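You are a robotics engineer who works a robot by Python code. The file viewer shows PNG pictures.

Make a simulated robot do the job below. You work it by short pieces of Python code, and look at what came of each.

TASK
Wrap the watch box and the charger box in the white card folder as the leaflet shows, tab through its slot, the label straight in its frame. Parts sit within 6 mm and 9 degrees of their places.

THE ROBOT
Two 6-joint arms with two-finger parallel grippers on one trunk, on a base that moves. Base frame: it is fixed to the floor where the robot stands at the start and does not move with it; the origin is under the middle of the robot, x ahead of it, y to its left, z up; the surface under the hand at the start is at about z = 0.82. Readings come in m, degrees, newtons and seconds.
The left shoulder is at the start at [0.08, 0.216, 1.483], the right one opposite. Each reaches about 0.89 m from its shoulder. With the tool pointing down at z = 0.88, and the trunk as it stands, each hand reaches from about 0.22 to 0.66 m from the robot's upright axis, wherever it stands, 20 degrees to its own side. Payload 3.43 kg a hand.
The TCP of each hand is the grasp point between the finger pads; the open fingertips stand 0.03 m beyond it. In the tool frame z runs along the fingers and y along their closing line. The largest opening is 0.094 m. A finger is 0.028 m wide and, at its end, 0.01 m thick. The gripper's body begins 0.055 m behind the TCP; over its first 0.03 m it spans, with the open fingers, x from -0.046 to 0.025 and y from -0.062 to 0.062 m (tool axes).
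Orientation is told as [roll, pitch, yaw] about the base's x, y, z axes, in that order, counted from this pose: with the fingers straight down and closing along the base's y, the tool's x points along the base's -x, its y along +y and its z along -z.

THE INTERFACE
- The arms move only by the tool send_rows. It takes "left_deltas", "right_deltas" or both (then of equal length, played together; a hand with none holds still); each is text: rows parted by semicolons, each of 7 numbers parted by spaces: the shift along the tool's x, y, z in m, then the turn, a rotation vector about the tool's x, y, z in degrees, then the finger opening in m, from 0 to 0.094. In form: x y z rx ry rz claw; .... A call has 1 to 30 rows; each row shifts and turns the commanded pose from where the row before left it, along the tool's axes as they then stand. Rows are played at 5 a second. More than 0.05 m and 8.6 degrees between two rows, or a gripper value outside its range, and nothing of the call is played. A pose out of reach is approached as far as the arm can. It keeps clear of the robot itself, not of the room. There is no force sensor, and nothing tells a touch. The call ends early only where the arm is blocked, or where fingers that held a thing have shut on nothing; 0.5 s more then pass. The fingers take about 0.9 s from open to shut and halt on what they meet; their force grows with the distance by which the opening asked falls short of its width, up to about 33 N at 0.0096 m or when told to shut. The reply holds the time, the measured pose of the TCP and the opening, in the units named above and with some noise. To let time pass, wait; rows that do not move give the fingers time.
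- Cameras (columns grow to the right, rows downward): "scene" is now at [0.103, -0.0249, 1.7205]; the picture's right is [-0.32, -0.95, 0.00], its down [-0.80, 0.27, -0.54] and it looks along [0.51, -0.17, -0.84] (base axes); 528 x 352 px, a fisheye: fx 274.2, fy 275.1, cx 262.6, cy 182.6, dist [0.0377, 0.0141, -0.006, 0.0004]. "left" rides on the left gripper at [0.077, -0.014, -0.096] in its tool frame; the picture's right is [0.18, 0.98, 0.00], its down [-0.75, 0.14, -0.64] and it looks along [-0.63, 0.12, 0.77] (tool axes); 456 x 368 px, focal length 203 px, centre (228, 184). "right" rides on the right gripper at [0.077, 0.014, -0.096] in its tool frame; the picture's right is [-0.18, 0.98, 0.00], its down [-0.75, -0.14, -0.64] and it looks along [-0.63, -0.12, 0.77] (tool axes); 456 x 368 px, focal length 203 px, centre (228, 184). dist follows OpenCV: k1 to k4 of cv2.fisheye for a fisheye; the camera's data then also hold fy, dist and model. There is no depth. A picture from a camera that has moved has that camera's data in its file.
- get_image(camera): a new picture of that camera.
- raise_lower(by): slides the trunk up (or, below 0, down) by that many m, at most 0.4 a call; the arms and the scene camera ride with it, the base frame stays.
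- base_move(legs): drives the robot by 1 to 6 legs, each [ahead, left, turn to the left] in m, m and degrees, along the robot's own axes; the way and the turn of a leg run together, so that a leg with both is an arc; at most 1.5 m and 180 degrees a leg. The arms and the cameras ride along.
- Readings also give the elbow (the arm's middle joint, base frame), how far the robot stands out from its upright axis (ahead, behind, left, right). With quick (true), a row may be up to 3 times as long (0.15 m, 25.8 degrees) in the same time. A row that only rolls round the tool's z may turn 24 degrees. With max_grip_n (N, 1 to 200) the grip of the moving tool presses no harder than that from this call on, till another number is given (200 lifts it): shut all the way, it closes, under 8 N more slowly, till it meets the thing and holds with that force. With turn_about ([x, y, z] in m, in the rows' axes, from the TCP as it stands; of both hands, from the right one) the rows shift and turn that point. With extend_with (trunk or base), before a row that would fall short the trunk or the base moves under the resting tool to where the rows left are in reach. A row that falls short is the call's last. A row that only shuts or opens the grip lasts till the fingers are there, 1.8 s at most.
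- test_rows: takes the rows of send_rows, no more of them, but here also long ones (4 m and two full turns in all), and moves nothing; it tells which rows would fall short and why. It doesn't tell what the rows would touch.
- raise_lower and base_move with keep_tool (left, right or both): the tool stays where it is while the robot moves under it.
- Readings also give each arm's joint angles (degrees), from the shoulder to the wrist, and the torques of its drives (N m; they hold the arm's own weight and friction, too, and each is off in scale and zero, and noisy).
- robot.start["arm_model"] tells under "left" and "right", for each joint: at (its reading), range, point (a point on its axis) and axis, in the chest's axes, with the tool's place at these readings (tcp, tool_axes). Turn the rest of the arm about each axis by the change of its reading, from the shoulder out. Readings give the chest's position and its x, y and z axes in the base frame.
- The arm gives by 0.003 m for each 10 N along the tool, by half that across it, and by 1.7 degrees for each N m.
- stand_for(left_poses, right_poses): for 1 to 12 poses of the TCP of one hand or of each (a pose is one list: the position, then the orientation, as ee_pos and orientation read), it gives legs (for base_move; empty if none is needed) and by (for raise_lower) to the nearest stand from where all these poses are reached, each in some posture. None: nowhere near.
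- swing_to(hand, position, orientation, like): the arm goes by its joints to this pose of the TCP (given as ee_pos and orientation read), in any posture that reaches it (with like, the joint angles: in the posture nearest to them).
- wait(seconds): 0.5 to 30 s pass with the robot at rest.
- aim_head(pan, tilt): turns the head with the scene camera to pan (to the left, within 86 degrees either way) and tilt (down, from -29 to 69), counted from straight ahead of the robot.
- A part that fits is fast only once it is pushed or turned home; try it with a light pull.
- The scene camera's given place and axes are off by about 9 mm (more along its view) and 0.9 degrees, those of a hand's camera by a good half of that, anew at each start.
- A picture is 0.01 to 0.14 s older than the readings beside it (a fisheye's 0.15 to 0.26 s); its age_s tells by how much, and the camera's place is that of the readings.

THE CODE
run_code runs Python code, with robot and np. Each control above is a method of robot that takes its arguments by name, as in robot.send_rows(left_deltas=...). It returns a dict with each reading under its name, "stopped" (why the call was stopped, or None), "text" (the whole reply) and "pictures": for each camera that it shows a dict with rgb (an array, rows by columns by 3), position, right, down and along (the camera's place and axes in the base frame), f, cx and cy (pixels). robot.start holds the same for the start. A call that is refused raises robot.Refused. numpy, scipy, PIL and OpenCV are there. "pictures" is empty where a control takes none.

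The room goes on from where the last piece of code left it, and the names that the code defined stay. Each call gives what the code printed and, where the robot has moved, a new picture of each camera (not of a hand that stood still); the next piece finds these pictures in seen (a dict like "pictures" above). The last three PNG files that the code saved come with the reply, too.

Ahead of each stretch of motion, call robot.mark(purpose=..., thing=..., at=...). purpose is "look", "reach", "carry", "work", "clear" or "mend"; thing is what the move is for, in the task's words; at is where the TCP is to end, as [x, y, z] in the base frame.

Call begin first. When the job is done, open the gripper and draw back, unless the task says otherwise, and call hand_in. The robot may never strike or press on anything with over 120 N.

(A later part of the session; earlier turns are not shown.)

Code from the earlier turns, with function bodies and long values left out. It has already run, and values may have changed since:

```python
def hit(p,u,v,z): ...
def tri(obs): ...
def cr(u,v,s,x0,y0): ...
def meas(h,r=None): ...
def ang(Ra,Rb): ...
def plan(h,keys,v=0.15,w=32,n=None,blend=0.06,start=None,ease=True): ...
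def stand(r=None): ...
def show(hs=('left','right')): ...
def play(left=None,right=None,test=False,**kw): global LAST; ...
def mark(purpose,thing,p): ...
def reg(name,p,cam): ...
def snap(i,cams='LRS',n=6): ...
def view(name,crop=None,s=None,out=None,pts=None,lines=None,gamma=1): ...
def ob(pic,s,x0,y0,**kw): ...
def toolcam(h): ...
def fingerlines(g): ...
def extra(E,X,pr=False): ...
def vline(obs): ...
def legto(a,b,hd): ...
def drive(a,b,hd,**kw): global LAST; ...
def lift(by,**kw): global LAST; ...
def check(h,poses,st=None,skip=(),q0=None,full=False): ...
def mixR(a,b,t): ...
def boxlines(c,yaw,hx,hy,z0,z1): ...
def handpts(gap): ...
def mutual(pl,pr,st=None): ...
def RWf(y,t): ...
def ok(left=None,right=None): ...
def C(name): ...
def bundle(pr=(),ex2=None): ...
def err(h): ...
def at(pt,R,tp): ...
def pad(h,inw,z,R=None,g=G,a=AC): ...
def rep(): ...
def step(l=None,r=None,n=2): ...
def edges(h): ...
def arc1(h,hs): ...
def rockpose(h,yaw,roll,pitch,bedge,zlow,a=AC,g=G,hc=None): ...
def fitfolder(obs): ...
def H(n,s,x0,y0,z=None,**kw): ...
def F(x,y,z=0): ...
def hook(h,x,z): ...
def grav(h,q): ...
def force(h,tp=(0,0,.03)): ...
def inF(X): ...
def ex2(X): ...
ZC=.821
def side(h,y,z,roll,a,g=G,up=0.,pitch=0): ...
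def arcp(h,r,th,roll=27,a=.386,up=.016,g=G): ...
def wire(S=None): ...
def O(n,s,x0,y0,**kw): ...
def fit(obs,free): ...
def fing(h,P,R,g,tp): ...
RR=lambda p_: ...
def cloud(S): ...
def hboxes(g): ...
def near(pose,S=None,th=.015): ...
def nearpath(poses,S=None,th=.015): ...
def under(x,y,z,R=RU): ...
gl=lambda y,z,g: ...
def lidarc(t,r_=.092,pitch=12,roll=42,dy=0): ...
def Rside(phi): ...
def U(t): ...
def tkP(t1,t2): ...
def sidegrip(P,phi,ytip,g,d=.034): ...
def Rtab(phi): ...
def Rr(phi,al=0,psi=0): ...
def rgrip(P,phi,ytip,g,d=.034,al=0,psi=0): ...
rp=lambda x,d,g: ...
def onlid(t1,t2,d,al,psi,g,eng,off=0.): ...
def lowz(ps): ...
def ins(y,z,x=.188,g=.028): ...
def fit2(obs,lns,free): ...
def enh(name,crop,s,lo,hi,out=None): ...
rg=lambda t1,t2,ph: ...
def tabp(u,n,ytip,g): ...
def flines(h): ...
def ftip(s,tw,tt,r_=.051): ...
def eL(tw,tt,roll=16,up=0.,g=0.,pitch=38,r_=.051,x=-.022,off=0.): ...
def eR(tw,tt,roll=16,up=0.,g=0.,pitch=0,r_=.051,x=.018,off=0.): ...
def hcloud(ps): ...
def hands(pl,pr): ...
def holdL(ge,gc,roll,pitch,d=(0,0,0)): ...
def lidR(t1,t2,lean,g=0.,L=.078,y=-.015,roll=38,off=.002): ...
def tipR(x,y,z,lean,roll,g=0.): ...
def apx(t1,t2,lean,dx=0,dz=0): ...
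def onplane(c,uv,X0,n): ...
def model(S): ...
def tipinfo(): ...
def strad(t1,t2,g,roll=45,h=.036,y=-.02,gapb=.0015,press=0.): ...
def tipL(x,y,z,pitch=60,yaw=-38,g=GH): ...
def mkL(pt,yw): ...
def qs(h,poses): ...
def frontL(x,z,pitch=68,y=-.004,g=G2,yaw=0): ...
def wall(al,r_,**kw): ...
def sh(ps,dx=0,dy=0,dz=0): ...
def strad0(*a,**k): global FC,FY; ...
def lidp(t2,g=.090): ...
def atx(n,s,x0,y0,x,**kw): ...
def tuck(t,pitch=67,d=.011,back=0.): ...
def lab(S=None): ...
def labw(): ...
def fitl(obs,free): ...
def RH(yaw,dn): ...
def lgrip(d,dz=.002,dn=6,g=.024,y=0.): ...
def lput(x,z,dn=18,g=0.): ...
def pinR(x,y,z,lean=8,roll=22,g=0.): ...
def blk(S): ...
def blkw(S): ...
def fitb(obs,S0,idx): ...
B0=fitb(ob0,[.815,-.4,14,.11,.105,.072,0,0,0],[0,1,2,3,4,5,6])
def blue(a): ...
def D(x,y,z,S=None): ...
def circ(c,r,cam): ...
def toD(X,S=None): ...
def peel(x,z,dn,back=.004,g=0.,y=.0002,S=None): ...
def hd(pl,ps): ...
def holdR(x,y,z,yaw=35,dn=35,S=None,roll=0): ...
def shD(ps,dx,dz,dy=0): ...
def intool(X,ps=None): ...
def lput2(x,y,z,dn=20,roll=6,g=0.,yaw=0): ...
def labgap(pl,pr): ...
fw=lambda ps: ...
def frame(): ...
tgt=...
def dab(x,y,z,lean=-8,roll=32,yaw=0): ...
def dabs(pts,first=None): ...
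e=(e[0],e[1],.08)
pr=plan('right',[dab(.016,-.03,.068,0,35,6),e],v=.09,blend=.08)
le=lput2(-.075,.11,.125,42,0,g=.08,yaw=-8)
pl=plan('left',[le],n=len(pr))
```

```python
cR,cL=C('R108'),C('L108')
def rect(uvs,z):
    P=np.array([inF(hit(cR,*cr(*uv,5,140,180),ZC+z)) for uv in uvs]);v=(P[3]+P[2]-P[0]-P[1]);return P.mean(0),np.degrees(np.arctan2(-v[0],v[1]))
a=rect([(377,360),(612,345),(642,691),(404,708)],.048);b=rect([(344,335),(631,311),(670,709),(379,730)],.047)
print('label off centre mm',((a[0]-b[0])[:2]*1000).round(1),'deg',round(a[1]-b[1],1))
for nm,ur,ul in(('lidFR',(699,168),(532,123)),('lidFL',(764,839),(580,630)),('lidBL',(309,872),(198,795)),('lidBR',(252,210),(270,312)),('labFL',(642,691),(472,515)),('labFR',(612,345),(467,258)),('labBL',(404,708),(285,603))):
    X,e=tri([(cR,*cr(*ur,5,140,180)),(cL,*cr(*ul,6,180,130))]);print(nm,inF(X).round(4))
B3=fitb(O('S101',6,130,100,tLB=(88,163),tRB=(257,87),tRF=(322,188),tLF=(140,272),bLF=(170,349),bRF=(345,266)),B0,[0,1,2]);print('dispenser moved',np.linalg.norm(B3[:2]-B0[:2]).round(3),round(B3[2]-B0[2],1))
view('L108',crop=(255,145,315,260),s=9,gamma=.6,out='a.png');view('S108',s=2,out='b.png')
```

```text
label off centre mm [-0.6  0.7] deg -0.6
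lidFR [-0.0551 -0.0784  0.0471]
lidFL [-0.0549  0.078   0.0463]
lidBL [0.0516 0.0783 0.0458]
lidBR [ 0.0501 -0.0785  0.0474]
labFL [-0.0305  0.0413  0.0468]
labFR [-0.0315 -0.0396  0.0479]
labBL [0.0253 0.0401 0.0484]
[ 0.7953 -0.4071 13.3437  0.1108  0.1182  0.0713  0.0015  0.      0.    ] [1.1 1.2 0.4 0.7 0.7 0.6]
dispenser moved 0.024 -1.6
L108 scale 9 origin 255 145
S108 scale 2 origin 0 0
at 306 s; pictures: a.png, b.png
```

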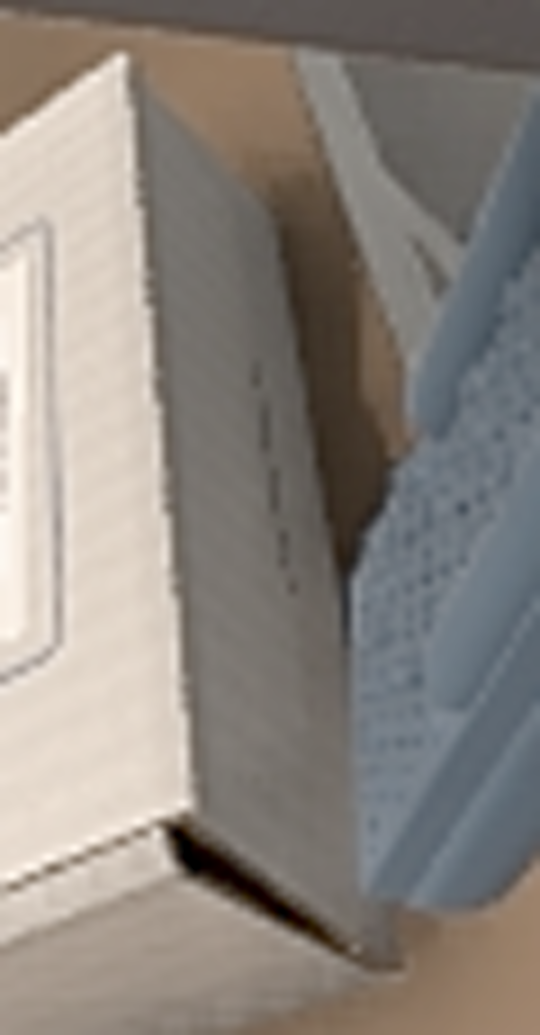

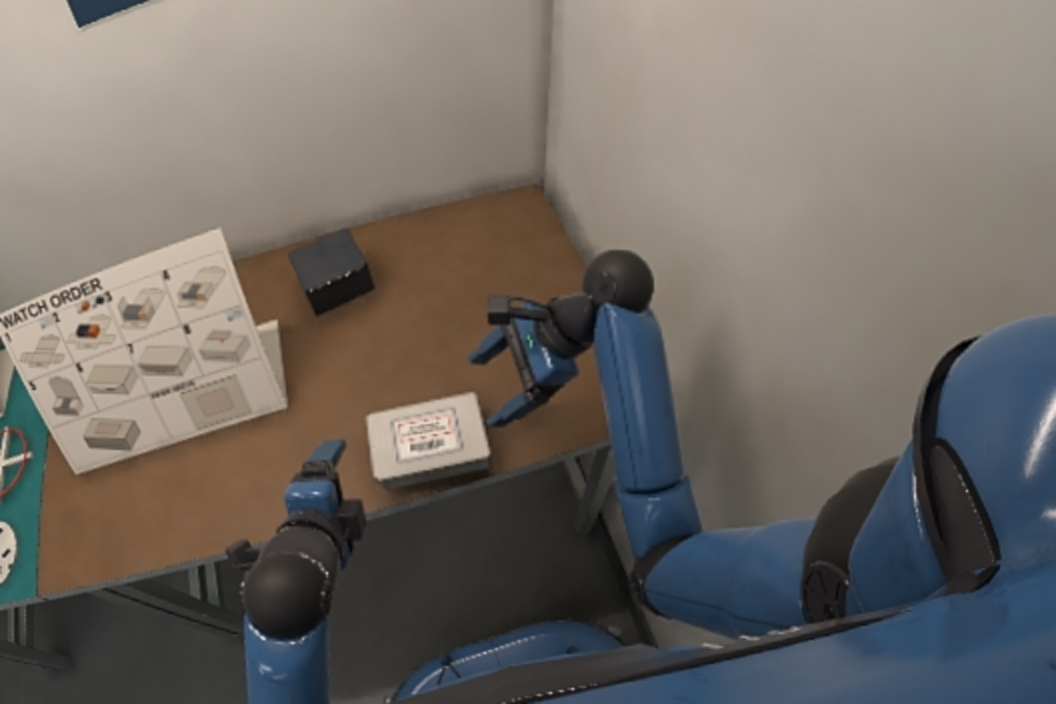

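Request:
hand_in()

```text
Handed in.
```

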